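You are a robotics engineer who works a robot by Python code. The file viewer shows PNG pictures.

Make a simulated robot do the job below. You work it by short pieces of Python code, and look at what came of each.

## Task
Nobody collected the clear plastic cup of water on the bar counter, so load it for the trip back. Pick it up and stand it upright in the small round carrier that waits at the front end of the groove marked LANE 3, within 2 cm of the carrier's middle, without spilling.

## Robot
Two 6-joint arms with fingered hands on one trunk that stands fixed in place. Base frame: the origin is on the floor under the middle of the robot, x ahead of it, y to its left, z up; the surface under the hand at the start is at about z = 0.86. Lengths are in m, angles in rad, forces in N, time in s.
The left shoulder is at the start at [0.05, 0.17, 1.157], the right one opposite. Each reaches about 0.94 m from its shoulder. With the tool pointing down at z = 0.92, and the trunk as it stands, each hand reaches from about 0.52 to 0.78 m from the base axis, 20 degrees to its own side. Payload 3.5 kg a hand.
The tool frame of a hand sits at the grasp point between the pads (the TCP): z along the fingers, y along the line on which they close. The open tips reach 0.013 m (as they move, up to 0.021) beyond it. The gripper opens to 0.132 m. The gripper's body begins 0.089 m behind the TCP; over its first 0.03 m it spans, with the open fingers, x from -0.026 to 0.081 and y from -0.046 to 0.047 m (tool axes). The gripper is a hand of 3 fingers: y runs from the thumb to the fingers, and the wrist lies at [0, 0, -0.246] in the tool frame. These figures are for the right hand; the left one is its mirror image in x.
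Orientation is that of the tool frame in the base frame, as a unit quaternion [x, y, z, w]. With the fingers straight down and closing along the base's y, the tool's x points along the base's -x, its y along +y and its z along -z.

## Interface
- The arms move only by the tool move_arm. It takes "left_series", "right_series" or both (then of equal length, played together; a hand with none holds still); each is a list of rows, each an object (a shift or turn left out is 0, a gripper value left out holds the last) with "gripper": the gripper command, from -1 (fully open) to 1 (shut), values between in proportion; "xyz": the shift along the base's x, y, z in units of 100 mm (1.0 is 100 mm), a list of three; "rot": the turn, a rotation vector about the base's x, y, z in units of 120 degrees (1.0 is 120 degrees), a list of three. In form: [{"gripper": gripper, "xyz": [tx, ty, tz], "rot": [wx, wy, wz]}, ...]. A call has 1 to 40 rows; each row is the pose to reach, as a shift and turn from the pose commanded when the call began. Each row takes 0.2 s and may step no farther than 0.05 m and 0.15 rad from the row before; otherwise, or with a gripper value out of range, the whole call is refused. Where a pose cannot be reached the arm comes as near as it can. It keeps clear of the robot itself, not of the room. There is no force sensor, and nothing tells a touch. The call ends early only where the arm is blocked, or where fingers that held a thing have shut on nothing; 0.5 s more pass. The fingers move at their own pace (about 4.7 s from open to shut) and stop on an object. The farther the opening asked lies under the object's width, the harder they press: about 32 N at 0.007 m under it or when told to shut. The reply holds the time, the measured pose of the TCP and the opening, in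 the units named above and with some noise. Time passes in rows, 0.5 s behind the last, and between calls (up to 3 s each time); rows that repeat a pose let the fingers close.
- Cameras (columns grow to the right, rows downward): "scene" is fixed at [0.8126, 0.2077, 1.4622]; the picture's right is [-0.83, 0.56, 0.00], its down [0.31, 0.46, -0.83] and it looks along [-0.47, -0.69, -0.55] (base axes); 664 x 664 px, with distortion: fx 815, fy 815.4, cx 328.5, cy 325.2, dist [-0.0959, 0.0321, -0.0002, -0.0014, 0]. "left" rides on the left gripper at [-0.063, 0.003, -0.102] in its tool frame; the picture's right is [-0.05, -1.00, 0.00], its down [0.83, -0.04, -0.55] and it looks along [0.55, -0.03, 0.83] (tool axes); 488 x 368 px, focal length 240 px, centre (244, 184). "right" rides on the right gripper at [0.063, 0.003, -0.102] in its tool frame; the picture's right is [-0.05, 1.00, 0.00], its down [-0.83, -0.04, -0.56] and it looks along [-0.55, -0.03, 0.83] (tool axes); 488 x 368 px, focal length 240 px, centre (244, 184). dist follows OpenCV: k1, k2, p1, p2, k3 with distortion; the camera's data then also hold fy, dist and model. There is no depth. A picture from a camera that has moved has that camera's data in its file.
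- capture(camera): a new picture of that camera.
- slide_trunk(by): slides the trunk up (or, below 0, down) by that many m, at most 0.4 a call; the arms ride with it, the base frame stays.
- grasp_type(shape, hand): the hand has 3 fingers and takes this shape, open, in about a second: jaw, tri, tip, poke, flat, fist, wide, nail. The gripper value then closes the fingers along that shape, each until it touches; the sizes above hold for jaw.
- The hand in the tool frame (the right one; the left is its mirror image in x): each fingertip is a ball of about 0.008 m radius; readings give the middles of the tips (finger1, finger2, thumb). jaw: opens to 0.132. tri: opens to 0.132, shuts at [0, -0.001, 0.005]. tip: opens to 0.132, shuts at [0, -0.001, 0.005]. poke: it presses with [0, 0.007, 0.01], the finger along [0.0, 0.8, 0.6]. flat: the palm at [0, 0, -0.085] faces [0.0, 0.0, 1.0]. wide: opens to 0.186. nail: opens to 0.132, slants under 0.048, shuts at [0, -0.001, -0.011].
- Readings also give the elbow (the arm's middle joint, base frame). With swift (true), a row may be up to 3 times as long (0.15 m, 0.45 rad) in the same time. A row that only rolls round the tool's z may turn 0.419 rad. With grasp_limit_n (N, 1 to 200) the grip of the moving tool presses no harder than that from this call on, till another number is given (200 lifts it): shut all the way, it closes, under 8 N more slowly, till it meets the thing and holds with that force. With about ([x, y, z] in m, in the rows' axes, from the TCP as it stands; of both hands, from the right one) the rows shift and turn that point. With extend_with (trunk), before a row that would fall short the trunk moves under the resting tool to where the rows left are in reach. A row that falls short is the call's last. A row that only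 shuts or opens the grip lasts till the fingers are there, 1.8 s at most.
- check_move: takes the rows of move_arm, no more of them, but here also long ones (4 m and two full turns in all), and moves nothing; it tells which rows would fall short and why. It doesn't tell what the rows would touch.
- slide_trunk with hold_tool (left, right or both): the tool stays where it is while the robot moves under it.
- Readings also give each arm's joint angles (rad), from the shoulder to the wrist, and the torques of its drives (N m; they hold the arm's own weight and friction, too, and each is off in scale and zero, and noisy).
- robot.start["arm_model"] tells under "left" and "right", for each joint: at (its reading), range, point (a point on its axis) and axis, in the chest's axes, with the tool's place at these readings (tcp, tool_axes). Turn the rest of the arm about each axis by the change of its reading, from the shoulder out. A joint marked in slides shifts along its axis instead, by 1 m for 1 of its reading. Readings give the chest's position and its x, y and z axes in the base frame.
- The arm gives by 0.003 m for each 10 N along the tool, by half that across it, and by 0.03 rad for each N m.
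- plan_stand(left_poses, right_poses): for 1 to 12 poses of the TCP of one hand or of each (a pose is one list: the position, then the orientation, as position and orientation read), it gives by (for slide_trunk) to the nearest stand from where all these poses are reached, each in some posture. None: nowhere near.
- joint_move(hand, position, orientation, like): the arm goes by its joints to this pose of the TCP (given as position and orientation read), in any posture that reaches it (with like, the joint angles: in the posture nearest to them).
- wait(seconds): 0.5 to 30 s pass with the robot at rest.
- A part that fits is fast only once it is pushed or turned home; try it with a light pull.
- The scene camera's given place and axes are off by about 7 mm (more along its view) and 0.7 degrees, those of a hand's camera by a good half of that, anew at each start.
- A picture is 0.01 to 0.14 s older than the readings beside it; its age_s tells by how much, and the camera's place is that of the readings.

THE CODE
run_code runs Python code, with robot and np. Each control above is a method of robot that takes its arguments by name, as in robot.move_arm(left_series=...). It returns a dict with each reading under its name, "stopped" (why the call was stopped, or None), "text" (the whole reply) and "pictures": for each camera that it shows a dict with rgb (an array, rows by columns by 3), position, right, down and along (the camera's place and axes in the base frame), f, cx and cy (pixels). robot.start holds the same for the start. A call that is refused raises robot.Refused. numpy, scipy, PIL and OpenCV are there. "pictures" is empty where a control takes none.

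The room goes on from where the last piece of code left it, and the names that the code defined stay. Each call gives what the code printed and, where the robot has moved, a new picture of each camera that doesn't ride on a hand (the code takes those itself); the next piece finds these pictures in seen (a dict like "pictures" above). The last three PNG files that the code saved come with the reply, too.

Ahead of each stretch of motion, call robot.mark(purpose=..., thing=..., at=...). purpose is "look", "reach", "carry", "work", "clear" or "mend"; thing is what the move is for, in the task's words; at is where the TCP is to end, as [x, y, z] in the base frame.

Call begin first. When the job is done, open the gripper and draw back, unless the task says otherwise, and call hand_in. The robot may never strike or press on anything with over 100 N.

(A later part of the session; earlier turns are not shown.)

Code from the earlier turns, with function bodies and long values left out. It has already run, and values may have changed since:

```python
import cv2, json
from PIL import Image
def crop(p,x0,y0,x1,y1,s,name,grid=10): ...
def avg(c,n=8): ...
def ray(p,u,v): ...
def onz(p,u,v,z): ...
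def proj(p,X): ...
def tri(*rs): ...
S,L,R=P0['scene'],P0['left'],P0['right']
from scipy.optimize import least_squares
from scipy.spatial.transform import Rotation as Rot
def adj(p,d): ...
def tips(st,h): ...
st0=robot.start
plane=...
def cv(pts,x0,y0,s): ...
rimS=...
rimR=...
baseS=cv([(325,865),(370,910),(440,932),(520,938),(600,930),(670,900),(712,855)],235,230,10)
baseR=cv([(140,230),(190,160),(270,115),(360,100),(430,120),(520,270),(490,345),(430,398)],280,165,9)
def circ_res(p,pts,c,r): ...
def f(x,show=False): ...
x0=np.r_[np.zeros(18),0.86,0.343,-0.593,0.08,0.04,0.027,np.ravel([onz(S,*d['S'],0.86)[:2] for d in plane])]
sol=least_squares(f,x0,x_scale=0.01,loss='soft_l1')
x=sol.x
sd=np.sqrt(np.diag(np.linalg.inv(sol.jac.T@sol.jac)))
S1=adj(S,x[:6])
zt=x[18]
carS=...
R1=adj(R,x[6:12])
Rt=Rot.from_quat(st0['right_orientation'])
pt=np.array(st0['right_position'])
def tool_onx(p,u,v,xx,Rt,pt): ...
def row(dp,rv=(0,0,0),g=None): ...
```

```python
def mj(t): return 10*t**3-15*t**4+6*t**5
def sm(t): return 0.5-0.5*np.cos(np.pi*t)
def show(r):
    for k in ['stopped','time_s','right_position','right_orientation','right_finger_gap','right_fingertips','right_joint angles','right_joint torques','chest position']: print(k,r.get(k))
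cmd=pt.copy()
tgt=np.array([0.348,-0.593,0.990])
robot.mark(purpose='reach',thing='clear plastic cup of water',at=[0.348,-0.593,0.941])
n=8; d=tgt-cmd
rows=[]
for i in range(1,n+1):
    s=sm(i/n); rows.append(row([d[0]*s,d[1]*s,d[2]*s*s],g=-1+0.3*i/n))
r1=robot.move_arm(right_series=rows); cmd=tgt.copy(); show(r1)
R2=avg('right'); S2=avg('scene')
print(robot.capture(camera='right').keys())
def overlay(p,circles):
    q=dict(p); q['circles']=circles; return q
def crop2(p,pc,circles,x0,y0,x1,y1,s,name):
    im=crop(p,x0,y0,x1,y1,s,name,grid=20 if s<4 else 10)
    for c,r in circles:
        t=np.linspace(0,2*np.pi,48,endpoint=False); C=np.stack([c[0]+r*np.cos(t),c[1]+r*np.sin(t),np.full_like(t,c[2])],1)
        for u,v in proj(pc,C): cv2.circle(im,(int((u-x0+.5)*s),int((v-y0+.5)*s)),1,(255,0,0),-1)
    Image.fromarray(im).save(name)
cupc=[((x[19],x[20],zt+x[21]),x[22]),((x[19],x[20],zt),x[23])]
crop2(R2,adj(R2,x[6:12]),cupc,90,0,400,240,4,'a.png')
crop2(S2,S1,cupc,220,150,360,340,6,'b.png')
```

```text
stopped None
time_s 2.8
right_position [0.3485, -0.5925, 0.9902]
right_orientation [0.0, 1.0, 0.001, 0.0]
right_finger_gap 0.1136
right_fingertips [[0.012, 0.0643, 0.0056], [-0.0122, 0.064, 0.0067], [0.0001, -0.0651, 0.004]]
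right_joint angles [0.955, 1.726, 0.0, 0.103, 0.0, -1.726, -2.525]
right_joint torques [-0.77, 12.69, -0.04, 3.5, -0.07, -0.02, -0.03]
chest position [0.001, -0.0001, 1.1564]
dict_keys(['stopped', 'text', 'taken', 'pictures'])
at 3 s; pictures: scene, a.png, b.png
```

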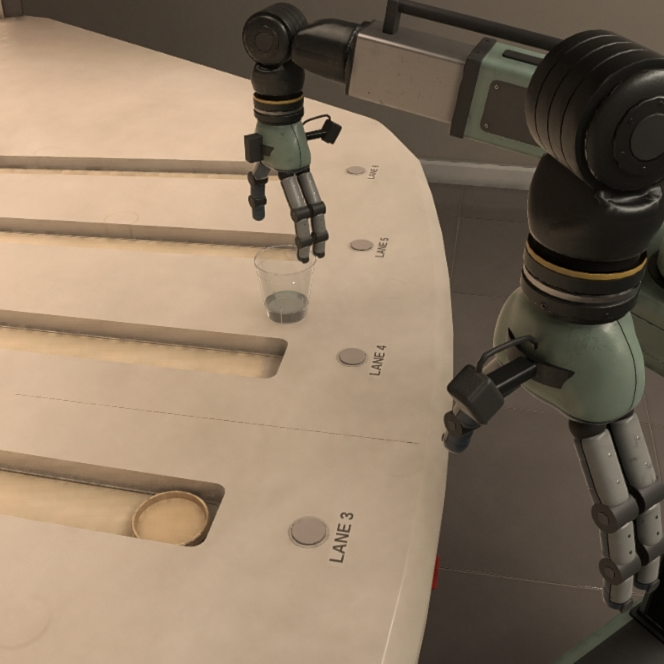

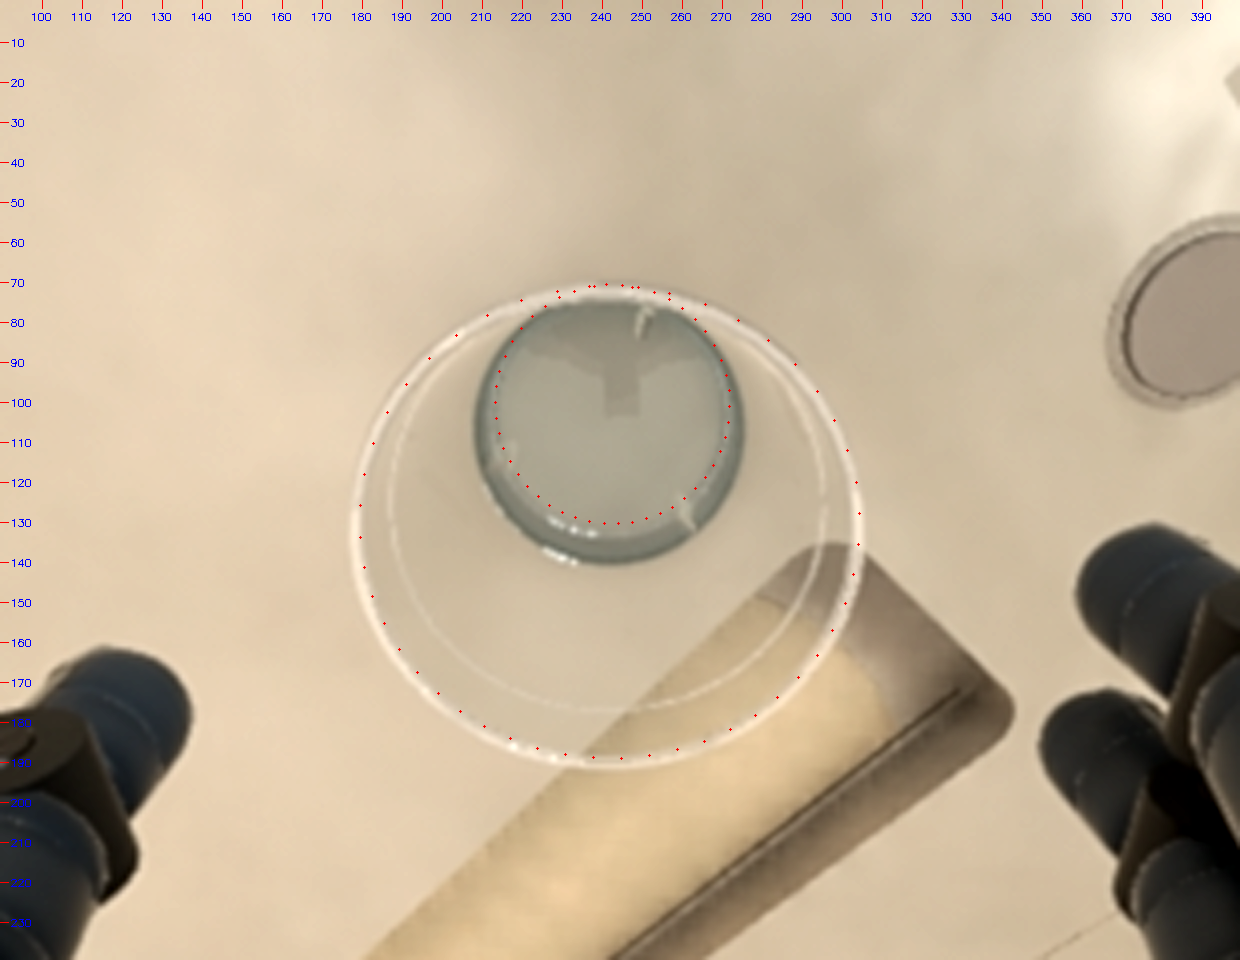

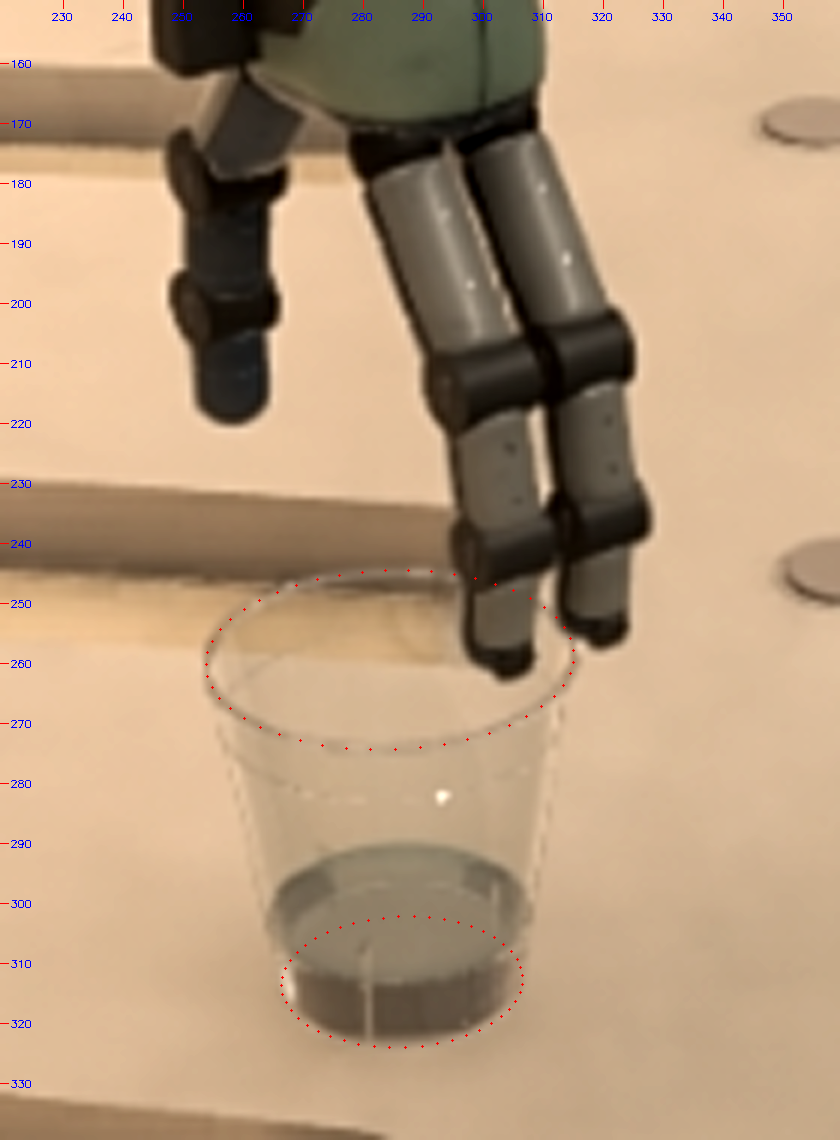

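```python
tgt=np.array([0.3485,-0.5933,0.931])
robot.mark(purpose='reach',thing='clear plastic cup of water',at=tgt.tolist())
n=6; d=tgt-cmd
rows=[row(d*sm(i/n),g=-0.7+0.15*i/n) for i in range(1,n+1)]
rows+=[row(d,g=1)]
r2=robot.move_arm(right_series=rows,grasp_limit_n=6); cmd=tgt.copy(); show(r2)
R3=avg('right'); S3=avg('scene')
crop2(R3,adj(R3,x[6:12]),cupc,90,40,400,310,4,'a.png')
crop2(S3,S1,cupc,220,170,360,340,6,'b.png')
```

```text
stopped None
time_s 7.0
right_position [0.3482, -0.5917, 0.9319]
right_orientation [0.0, 1.0, 0.001, 0.0]
right_finger_gap 0.0667
right_fingertips [[0.0121, 0.0356, 0.0055], [-0.0117, 0.0343, 0.0055], [0.0007, -0.0518, 0.0036]]
right_joint angles [0.955, 1.613, 0.0, 0.098, 0.0, -1.614, -2.525]
right_joint torques [-0.8, 12.14, 0.03, 0.9, -0.08, 0.09, -0.01]
chest position [0.001, -0.0001, 1.1564]
at 7 s; pictures: scene, a.png, b.png
```

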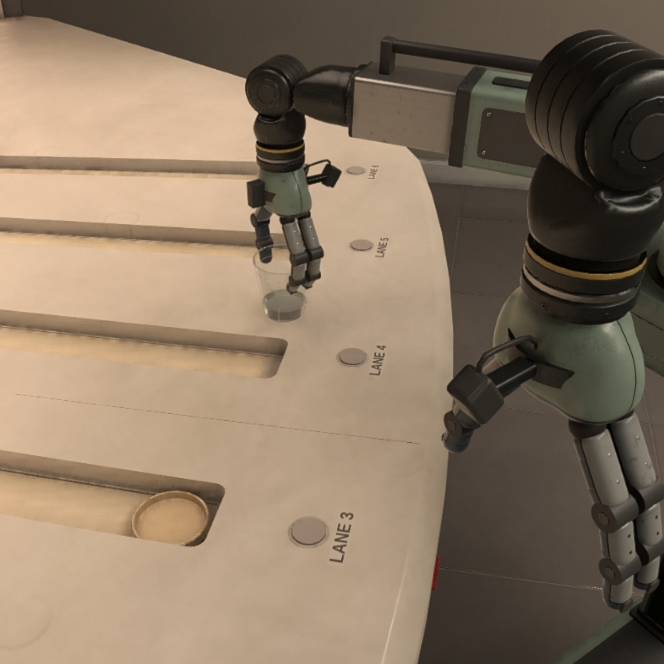

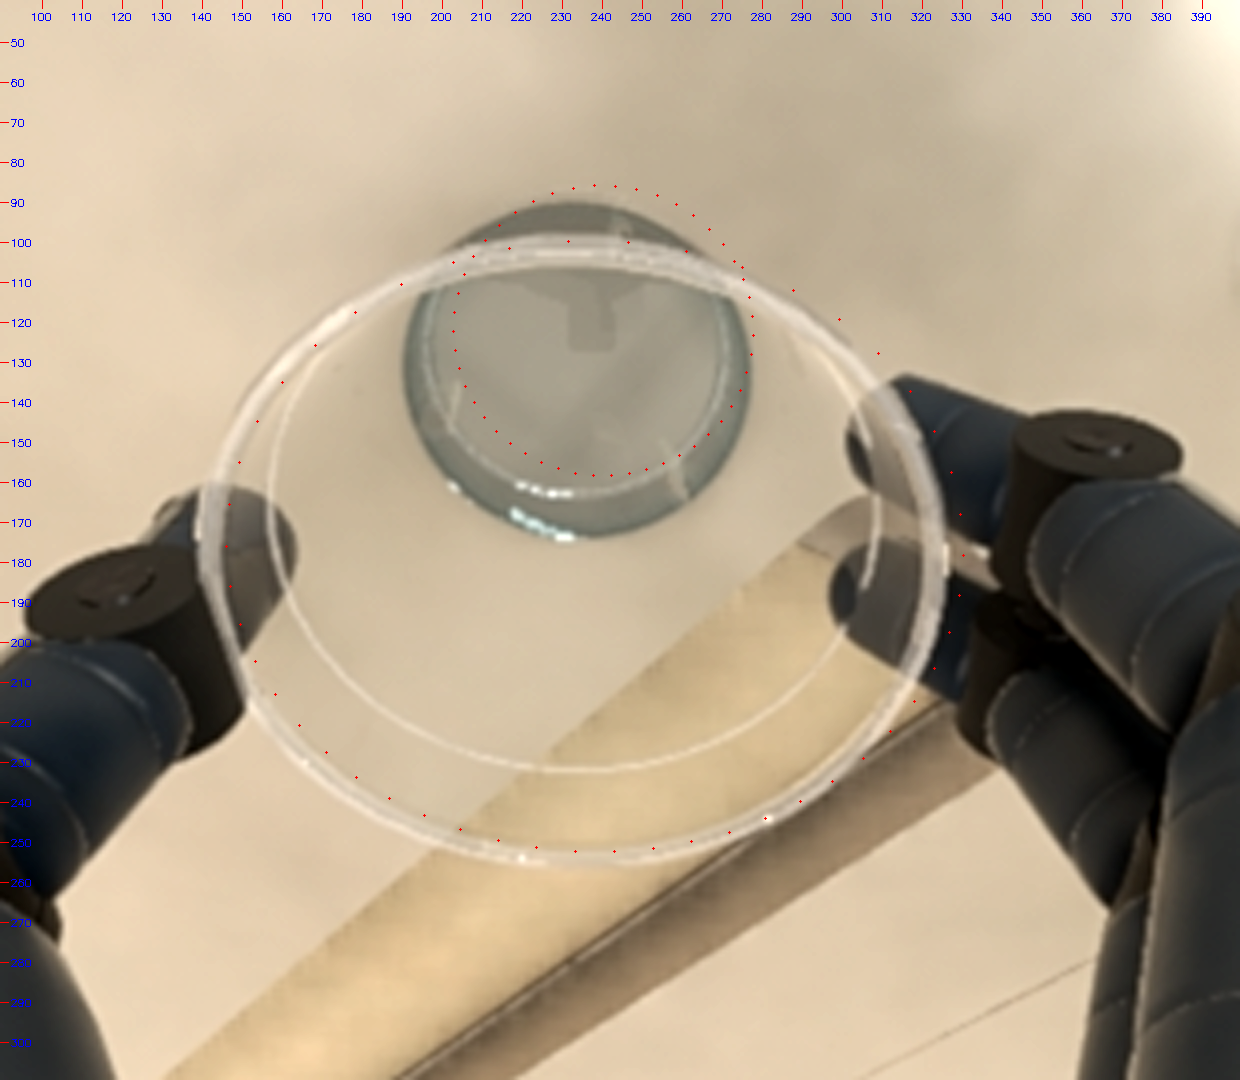

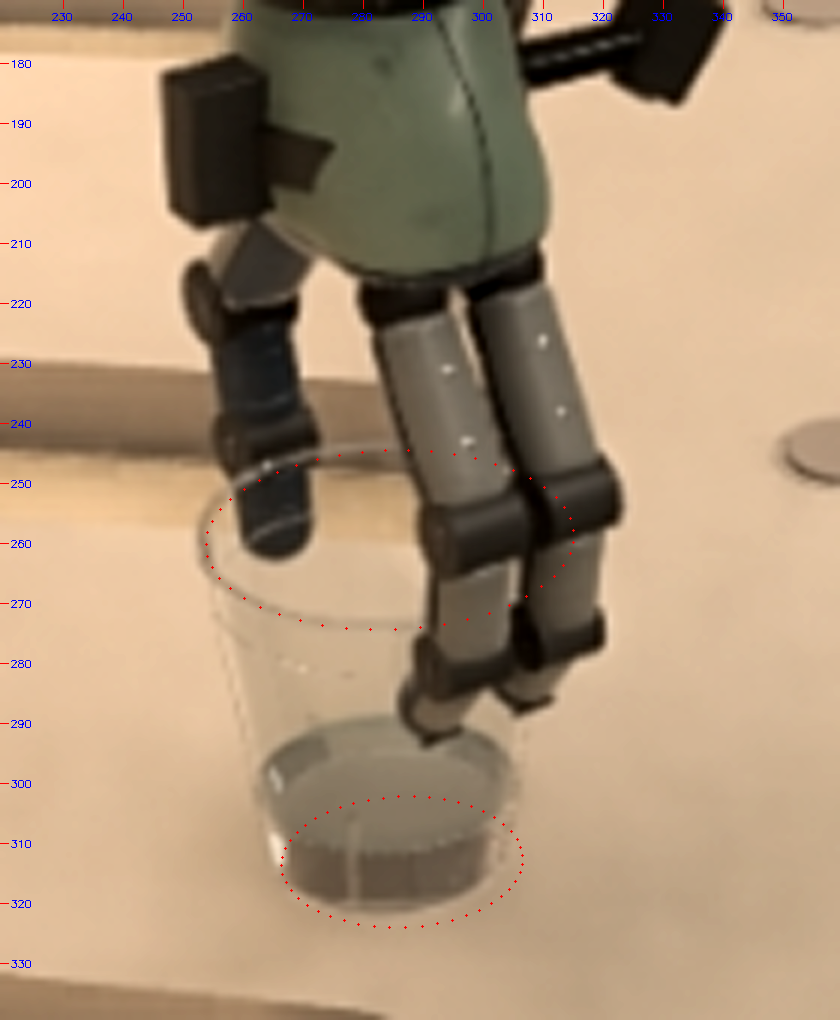

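```python
robot.mark(purpose='carry',thing='clear plastic cup of water',at=[0.638,-0.352,0.908])
tgt=cmd+[0,0,0.04]
n=5; d=tgt-cmd
r3=robot.move_arm(right_series=[row(d*sm(i/n)) for i in range(1,n+1)]); cmd=tgt.copy(); show(r3)
R4=avg('right'); S4=avg('scene')
cc=[((c[0],c[1],c[2]+0.04),r) for c,r in cupc]
crop2(R4,adj(R4,x[6:12]),cc,90,40,400,310,4,'a.png')
crop2(S4,S1,cc,220,150,360,340,6,'b.png')
```

```text
stopped None
time_s 8.6
right_position [0.3493, -0.5917, 0.9727]
right_orientation [0.0, 1.0, 0.001, 0.0]
right_finger_gap 0.0664
right_fingertips [[0.0121, 0.0356, 0.0055], [-0.0117, 0.0343, 0.0055], [0.0007, -0.0518, 0.0036]]
right_joint angles [0.955, 1.693, 0.0, 0.099, 0.0, -1.693, -2.525]
right_joint torques [-1.16, 13.04, -0.13, 2.74, -0.09, 0.0, 0.02]
chest position [0.001, -0.0001, 1.1564]
at 9 s; pictures: scene, a.png, b.png
```

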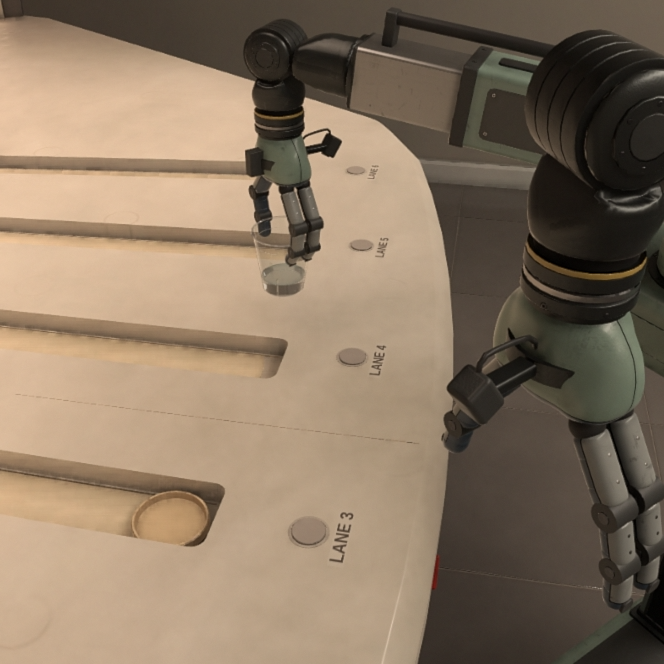

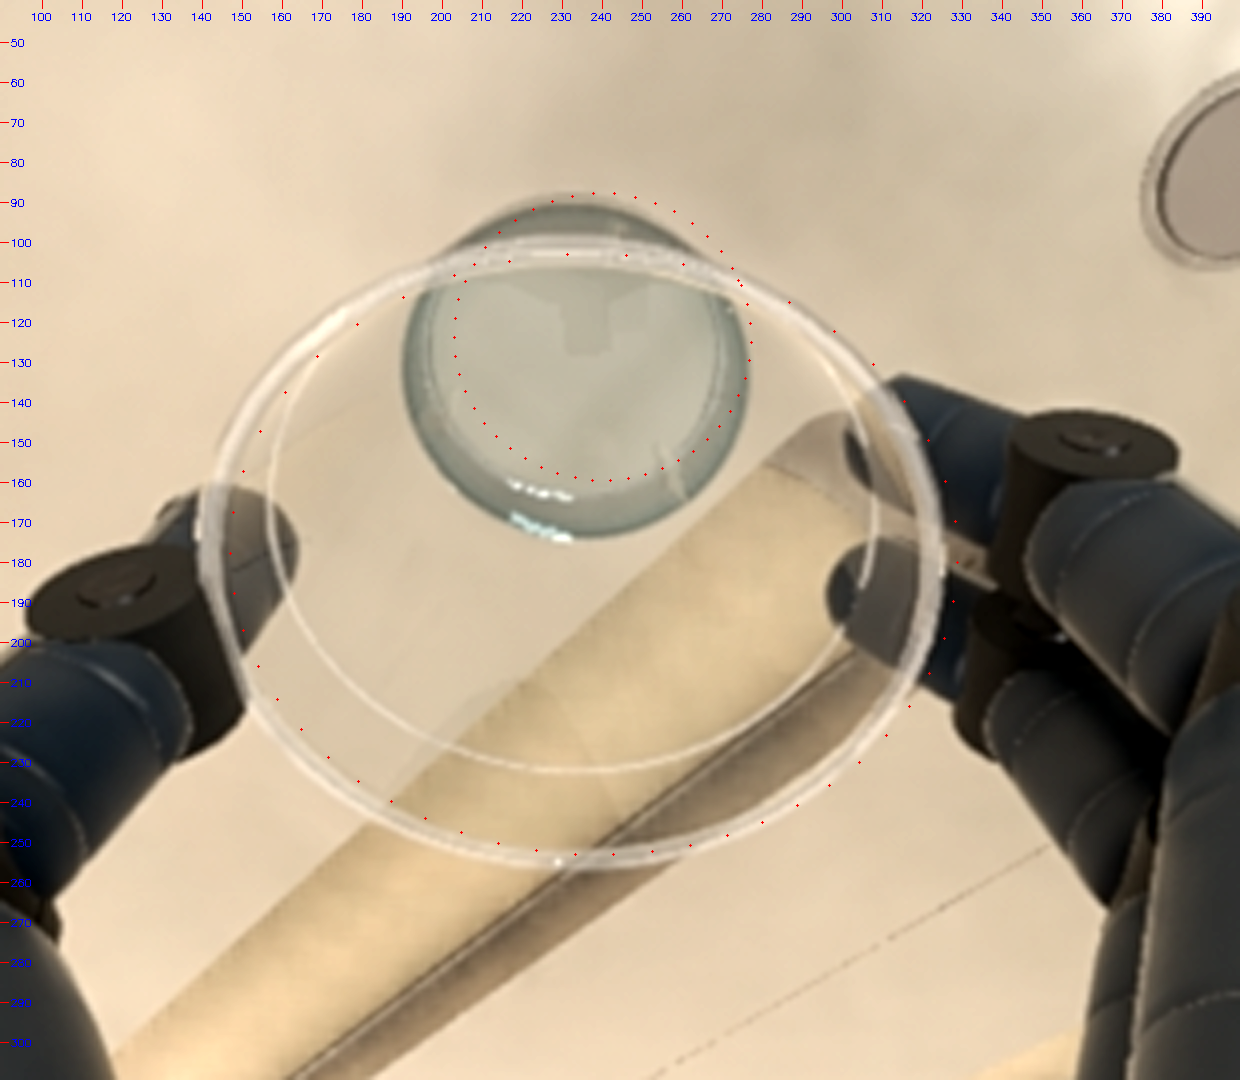

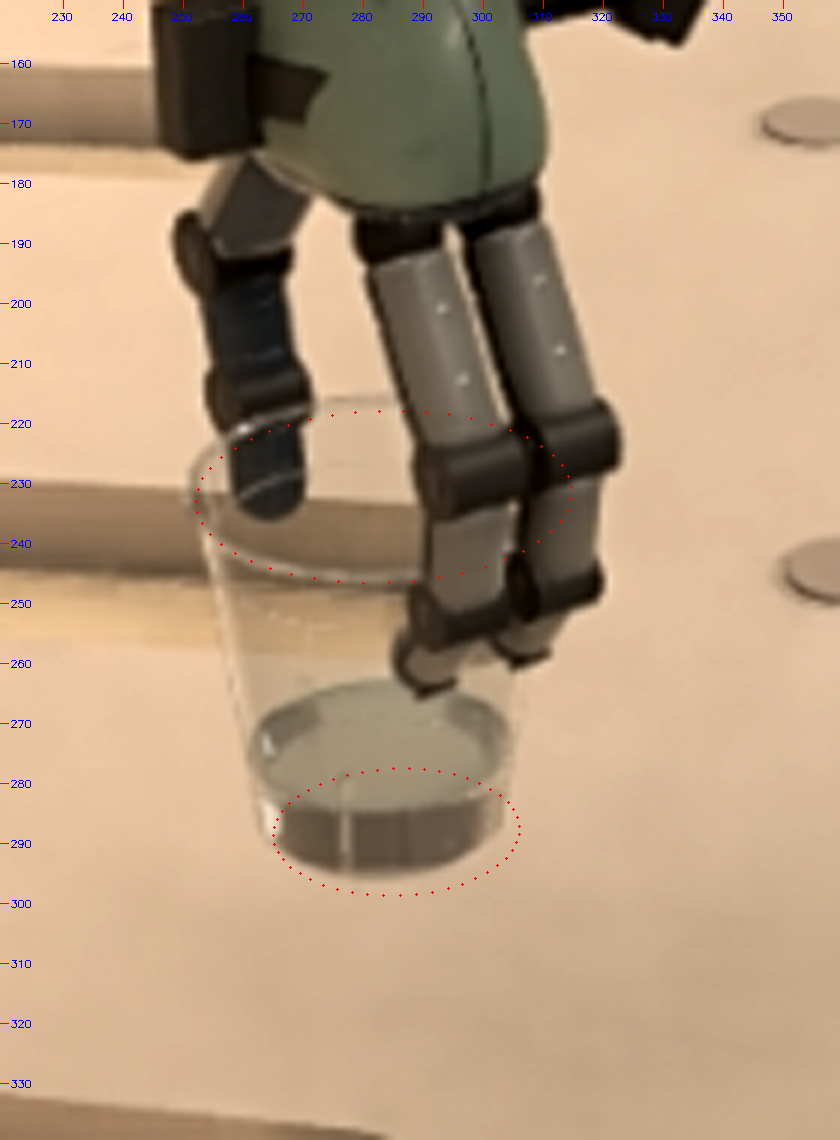

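```python
robot.mark(purpose='carry',thing='clear plastic cup of water',at=[0.635,-0.349,0.908])
tgt=np.array([0.634,-0.350,0.963])
n=15; d=tgt-cmd
rows=[]
for i in range(1,n+1):
    s=sm(i/n)
    rv=(Rot.from_rotvec([0,0,np.radians(40)*s])*Rot.from_rotvec([np.radians(2)*s,0,0])).as_rotvec()
    rows.append(row(d*s+[0,0,0.012*np.sin(np.pi*s)],rv))
r4=robot.move_arm(right_series=rows); cmd=tgt.copy(); show(r4)
R5=avg('right'); S5=avg('scene')
cc=[((0.638,-0.352,0.847),0.038)]
crop2(R5,adj(R5,x[6:12]),cc,110,10,370,270,5,'a.png')
crop2(S5,S1,cc,90,320,260,560,5,'b.png')
Image.fromarray(R5['rgb']).resize((976,736),Image.LANCZOS).save('c.png')
```

```text
stopped None
time_s 12.1
right_position [0.6339, -0.3485, 0.9644]
right_orientation [-0.341, 0.94, 0.016, -0.005]
right_finger_gap 0.0664
right_fingertips [[0.0121, 0.0356, 0.0055], [-0.0117, 0.0343, 0.0055], [0.0007, -0.0518, 0.0036]]
right_joint angles [0.304, 1.658, 0.0, 0.199, 0.017, -1.686, -2.569]
right_joint torques [-1.06, 15.65, 0.02, 2.04, -0.17, -0.02, -0.03]
chest position [-0.0002, -0.0014, 1.1577]
at 12 s; pictures: scene, a.png, b.png, c.png
```

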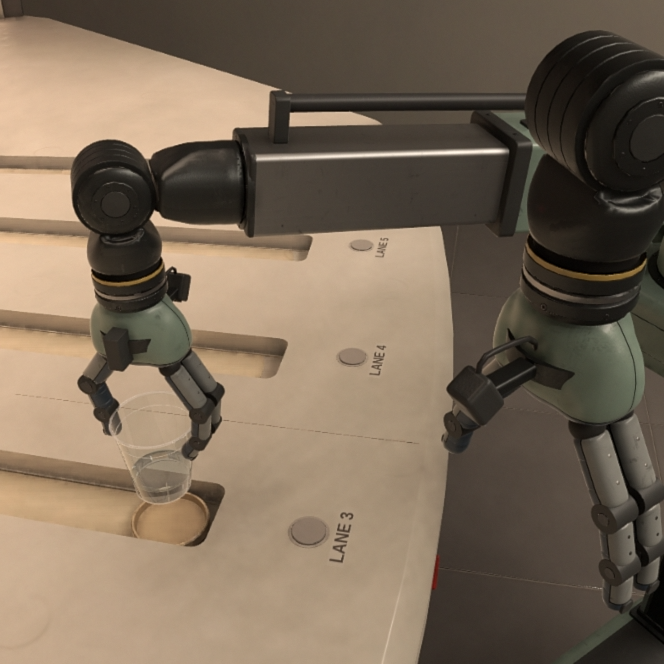

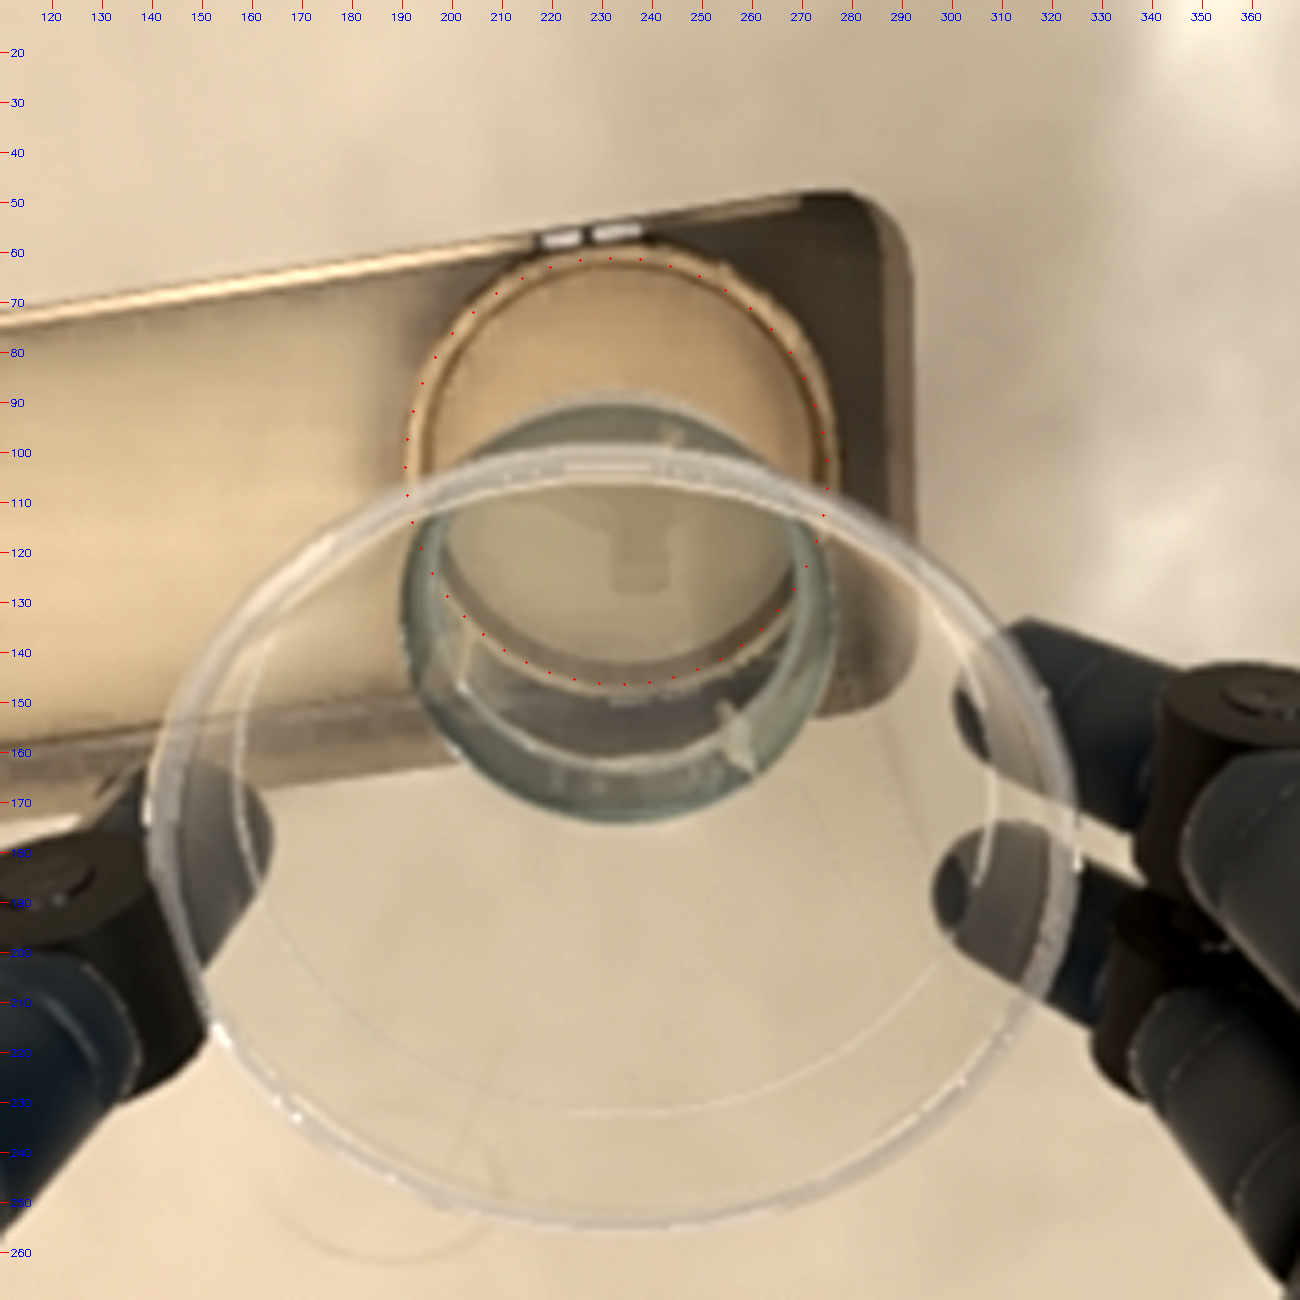

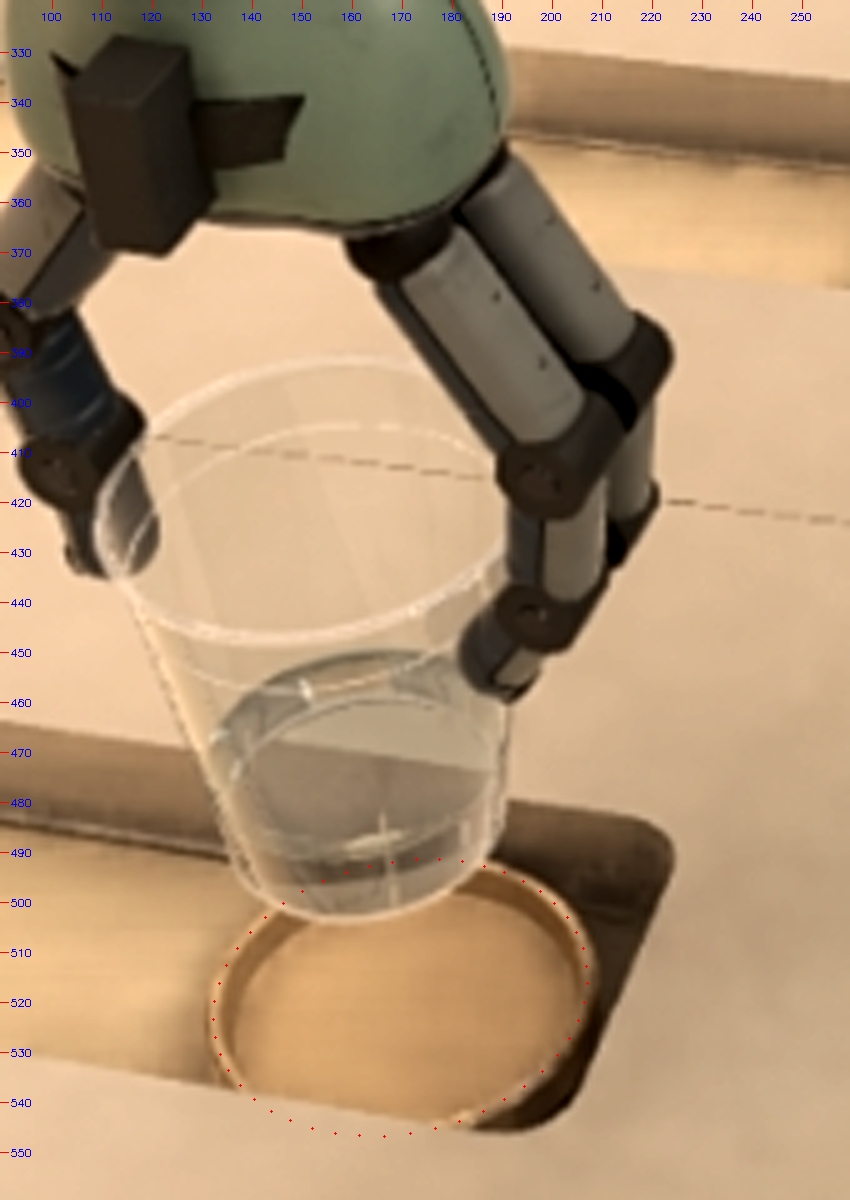

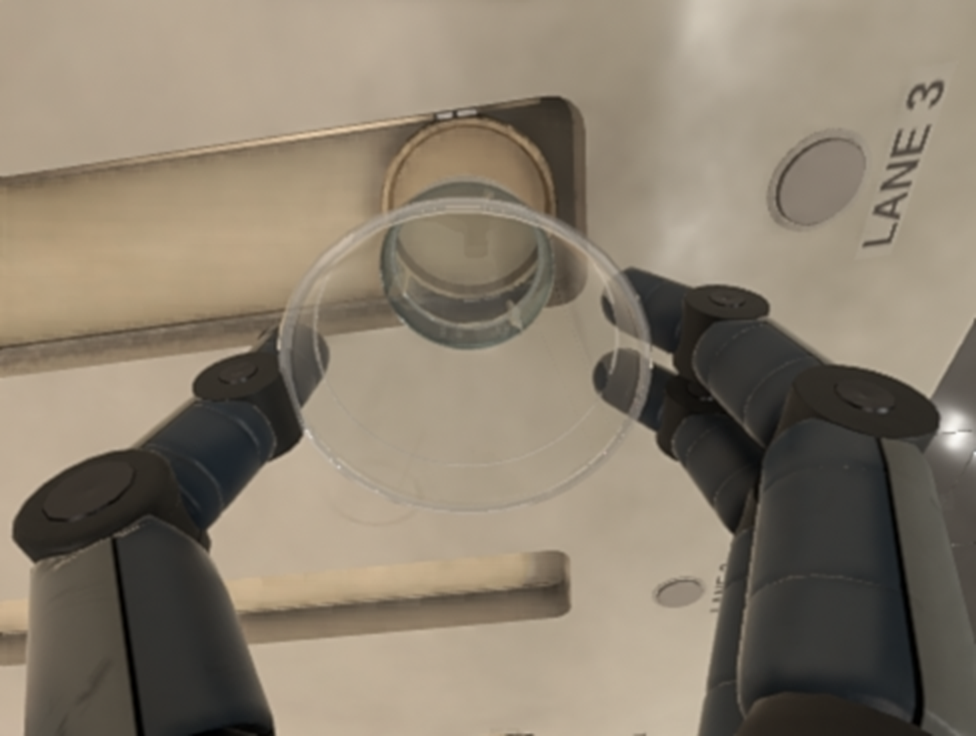

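```python
R5c=adj(R5,x[6:12])
def fit(sets,x0):
    s=least_squares(lambda y:np.concatenate([circ_res(p,pts,y[:3],y[3]) for p,pts in sets]),x0,x_scale=0.01)
    return np.round(s.x,4),np.round(np.sqrt(np.mean(s.fun**2)),2)
cR=lambda a:cv(a,110,10,5); cS=lambda a:cv(a,90,320,5)
carR=cR([(412,450),(430,370),(480,300),(550,262),(615,251),(700,268),(770,315),(815,385),(832,455),(800,590),(745,655),(680,686),(620,693),(540,676),(470,632)])
car=fit([(R5c,carR),(S1,carS)],[0.638,-0.352,0.847,0.038]); print('carrier rim',car)
flS=cv([(185,420),(215,340),(290,275),(390,235),(490,222),(580,235),(660,275),(705,335)],115,470,8)
flR=cR([(433,440),(452,370),(500,310),(560,277),(615,268),(690,283),(755,325),(800,390),(812,450),(770,595),(700,648),(620,663),(540,645),(475,598)])
fl=fit([(R5c,flR),(S1,flS)],[0.638,-0.352,0.84,0.036]); print('carrier floor',fl)
rR=cR([(157,830),(190,690),(320,548),(470,475),(610,452),(760,478),(900,548),(1020,680),(1068,840),(1040,980),(960,1090),(800,1195),(620,1226),(450,1203),(300,1125),(222,1035)])
rS=cS([(100,535),(145,440),(230,385),(350,360),(430,372),(490,565),(415,612),(330,636),(260,640),(190,630),(130,595)])
rim=fit([(R5c,rR),(S1,rS)],[0.638,-0.352,0.98,0.04]); print('cup rim',rim)
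bS=cS([(235,865),(270,903),(320,920),(365,921),(420,908),(470,875),(502,825)])
bR=cR([(500,425),(560,395),(615,387),(670,395),(720,420)])
s=least_squares(lambda y:np.concatenate([circ_res(R5c,bR,y[:3],y[3]),circ_res(S1,bS,y[:3],y[3])]),[0.638,-0.352,0.896,0.027],x_scale=0.01); print('cup base',s.x,s.fun.round(1))
ibS=cS([(234,775),(265,735),(320,708),(380,699),(430,707),(490,770),(478,840),(430,880)])
ibR=cR([(432,560),(462,688),(530,745),(620,766),(700,748),(770,690),(802,590)])
print('inner base',fit([(R5c,ibR),(S1,ibS[:6])],[0.638,-0.352,0.9,0.027]))
print('btn3',tri(ray(S1,308.2,531.5),ray(R5c,408.5,89)), 'L',tri(ray(S1,341.5,561.5),ray(R5c,445,122)))
print(proj(S1,tips(r4,'right')))
```

```text
carrier rim (array([ 0.6378, -0.3515,  0.8477,  0.0387]), np.float64(0.6))
carrier floor (array([ 0.6378, -0.3512,  0.8409,  0.0358]), np.float64(0.48))
cup rim (array([ 0.6372, -0.3518,  0.9796,  0.0402]), np.float64(0.82))
cup base [ 0.63802137 -0.35285277  0.89584436  0.02757986] [-0.7 -0.2  0.2  0.7  0.7  0.1  0.3  0.3  0.2  0.1 -0.7 -1.1]
inner base (array([ 0.6378, -0.3525,  0.9046,  0.0257]), np.float64(0.84))
btn3 (array([ 0.53614372, -0.24689083,  0.8612172 ]), [np.float64(0.0008450963661499999), np.float64(0.0008450963661499755)]) L (array([ 0.53220999, -0.19615585,  0.86360001]), [np.float64(0.0003774252078708672), np.float64(0.00037742520787073953)])
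[[201.46384836 433.95076754]
 [189.89786713 450.18675494]
 [112.96835103 425.42946601]]
at 12 s; pictures: none, as the robot has not moved
```

```python
tgt=cmd+[0,0.001,-0.0565]
robot.mark(purpose='carry',thing='clear plastic cup of water',at=[0.634,-0.3475,0.908])
n=8; d=tgt-cmd
r5=robot.move_arm(right_series=[row(d*sm((i/n)**0.8)) for i in range(1,n+1)]); cmd=tgt.copy(); show(r5)
R6=avg('right'); S6=avg('scene')
cc=[((0.6378,-0.3515,0.8477),0.0387),((0.6378,-0.3515,0.840),0.0276),((0.6378,-0.3515,0.924),0.0402)]
crop2(R6,adj(R6,x[6:12]),cc,110,10,370,270,5,'a.png')
crop2(S6,S1,cc,90,380,260,570,6,'b.png')
```

```text
stopped None
time_s 14.1
right_position [0.6351, -0.3471, 0.9098]
right_orientation [-0.342, 0.939, 0.016, -0.005]
right_finger_gap 0.0663
right_fingertips [[0.0121, 0.0356, 0.0055], [-0.0117, 0.0343, 0.0055], [0.0007, -0.0518, 0.0036]]
right_joint angles [0.302, 1.569, 0.0, 0.199, 0.017, -1.597, -2.571]
right_joint torques [-0.75, 13.47, 0.01, -0.77, -0.12, 0.11, 0.0]
chest position [-0.0003, -0.0013, 1.1577]
at 14 s; pictures: scene, a.png, b.png
```

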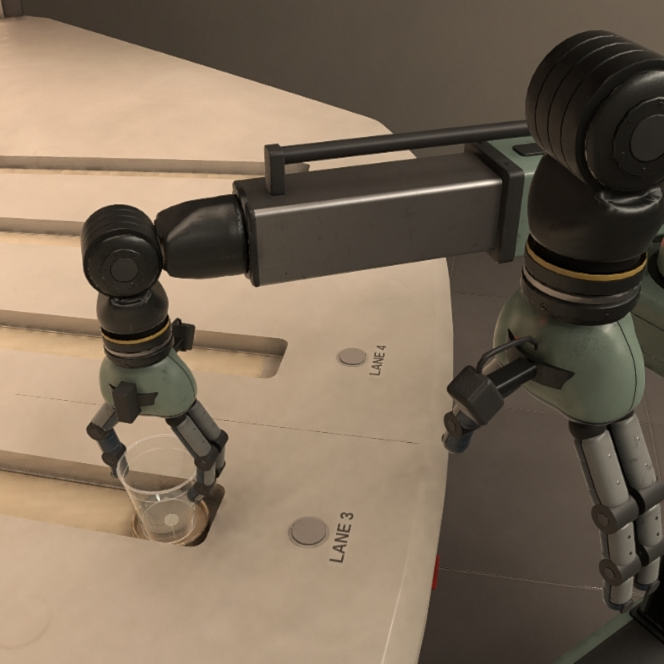

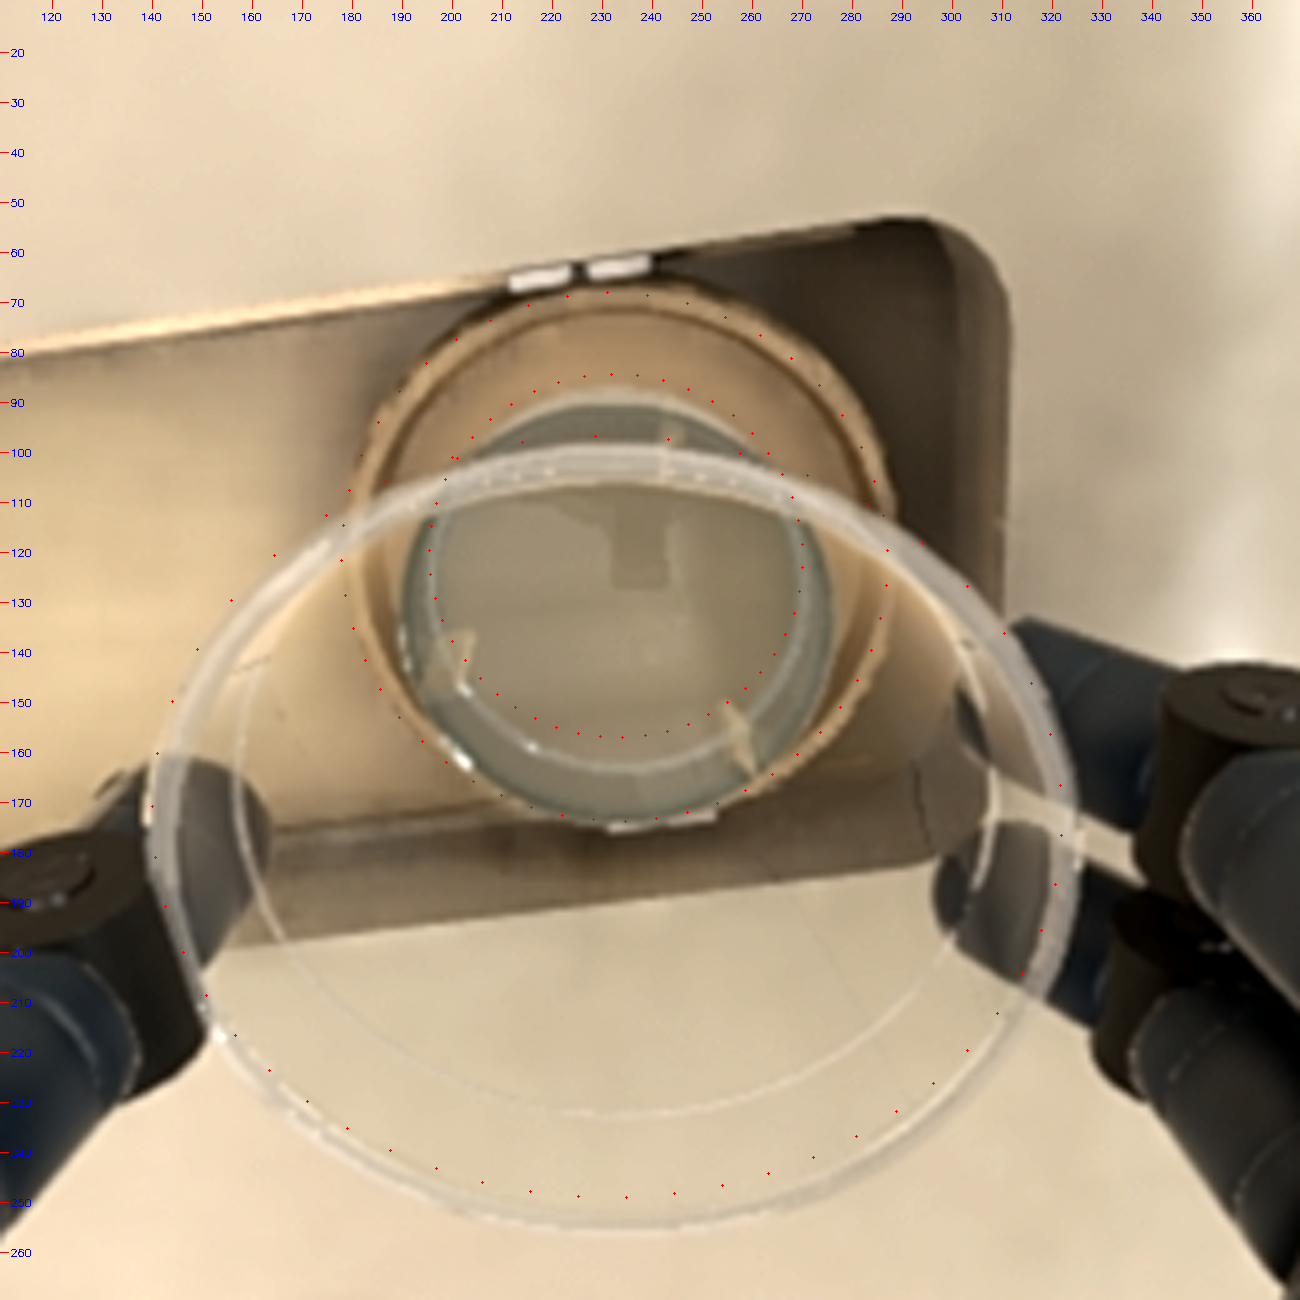

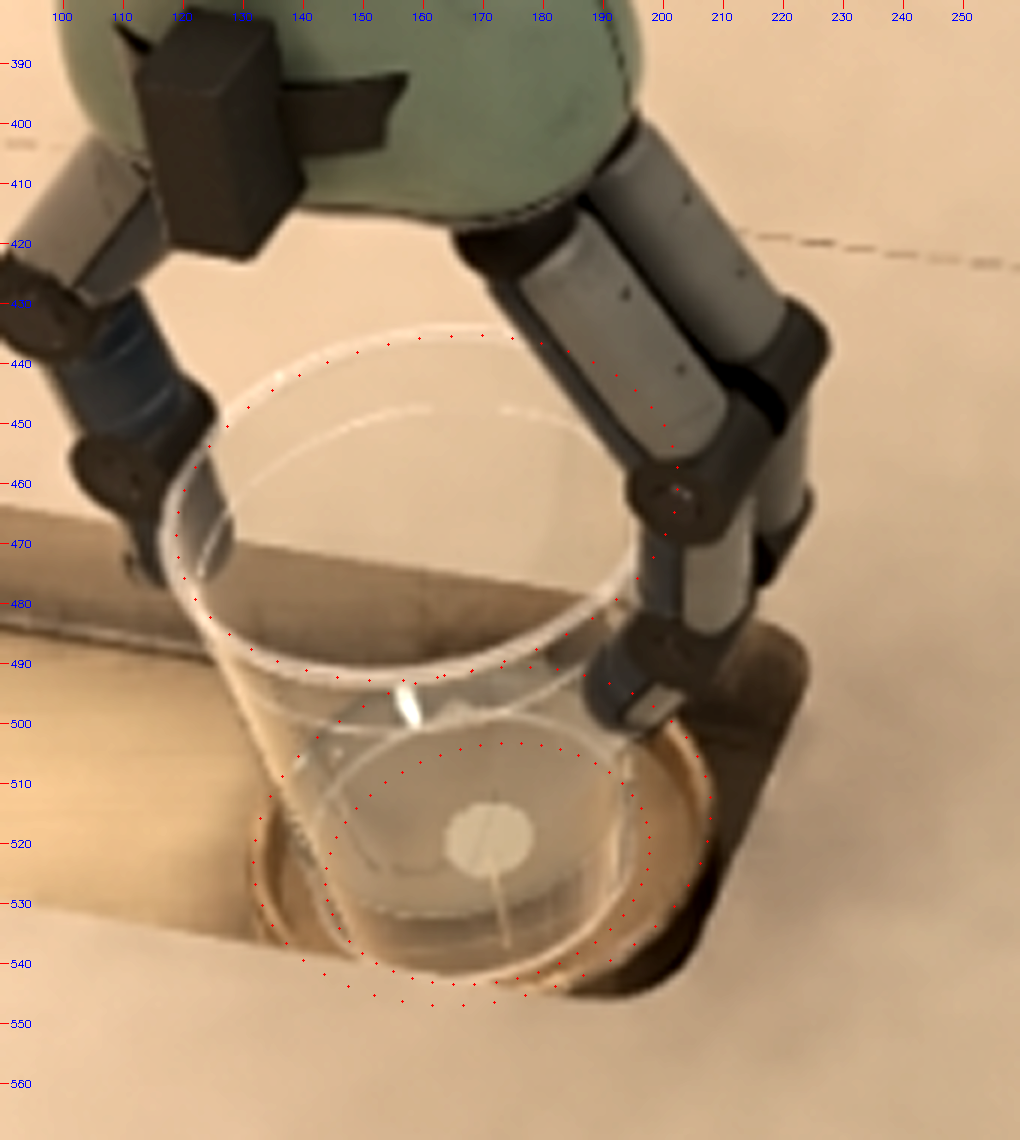

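```python
robot.mark(purpose='clear',thing='clear plastic cup of water',at=[0.634,-0.348,1.02])
r6=robot.move_arm(right_series=[row([0,0,0],g=-0.7)]); show(r6)
if r6['right_finger_gap']>0.10:
    n=7; d=np.array([0,0,0.112])
    r7=robot.move_arm(right_series=[row(d*sm(i/n),g=max(-1,-0.7-0.1*i)) for i in range(1,n+1)]); cmd=cmd+d; show(r7)
R7=avg('right'); S7=avg('scene')
crop2(R7,adj(R7,x[6:12]),cc,140,10,330,200,6,'a.png')
crop2(S7,S1,cc,90,380,260,570,6,'b.png')
```

```text
stopped None
time_s 15.5
right_position [0.6354, -0.348, 0.9086]
right_orientation [-0.342, 0.939, 0.016, -0.006]
right_finger_gap 0.114
right_fingertips [[0.012, 0.0642, 0.005], [-0.0116, 0.0648, 0.0056], [0.0, -0.0661, 0.0042]]
right_joint angles [0.302, 1.569, 0.0, 0.197, 0.017, -1.595, -2.571]
right_joint torques [-0.74, 14.76, 0.1, -0.35, -0.05, 0.06, 0.01]
chest position [-0.0003, -0.0014, 1.1577]
stopped None
time_s 17.4
right_position [0.6353, -0.3467, 1.0207]
right_orientation [-0.342, 0.939, 0.016, -0.006]
right_finger_gap 0.1316
right_fingertips [[0.0121, 0.0746, 0.0053], [-0.0123, 0.0736, 0.0049], [-0.0002, -0.0756, 0.0033]]
right_joint angles [0.3, 1.747, 0.0, 0.208, 0.017, -1.773, -2.566]
right_joint torques [-1.41, 15.11, -0.21, 4.5, -0.09, -0.02, 0.0]
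chest position [-0.0003, -0.0014, 1.1577]
at 17 s; pictures: scene, a.png, b.png
```

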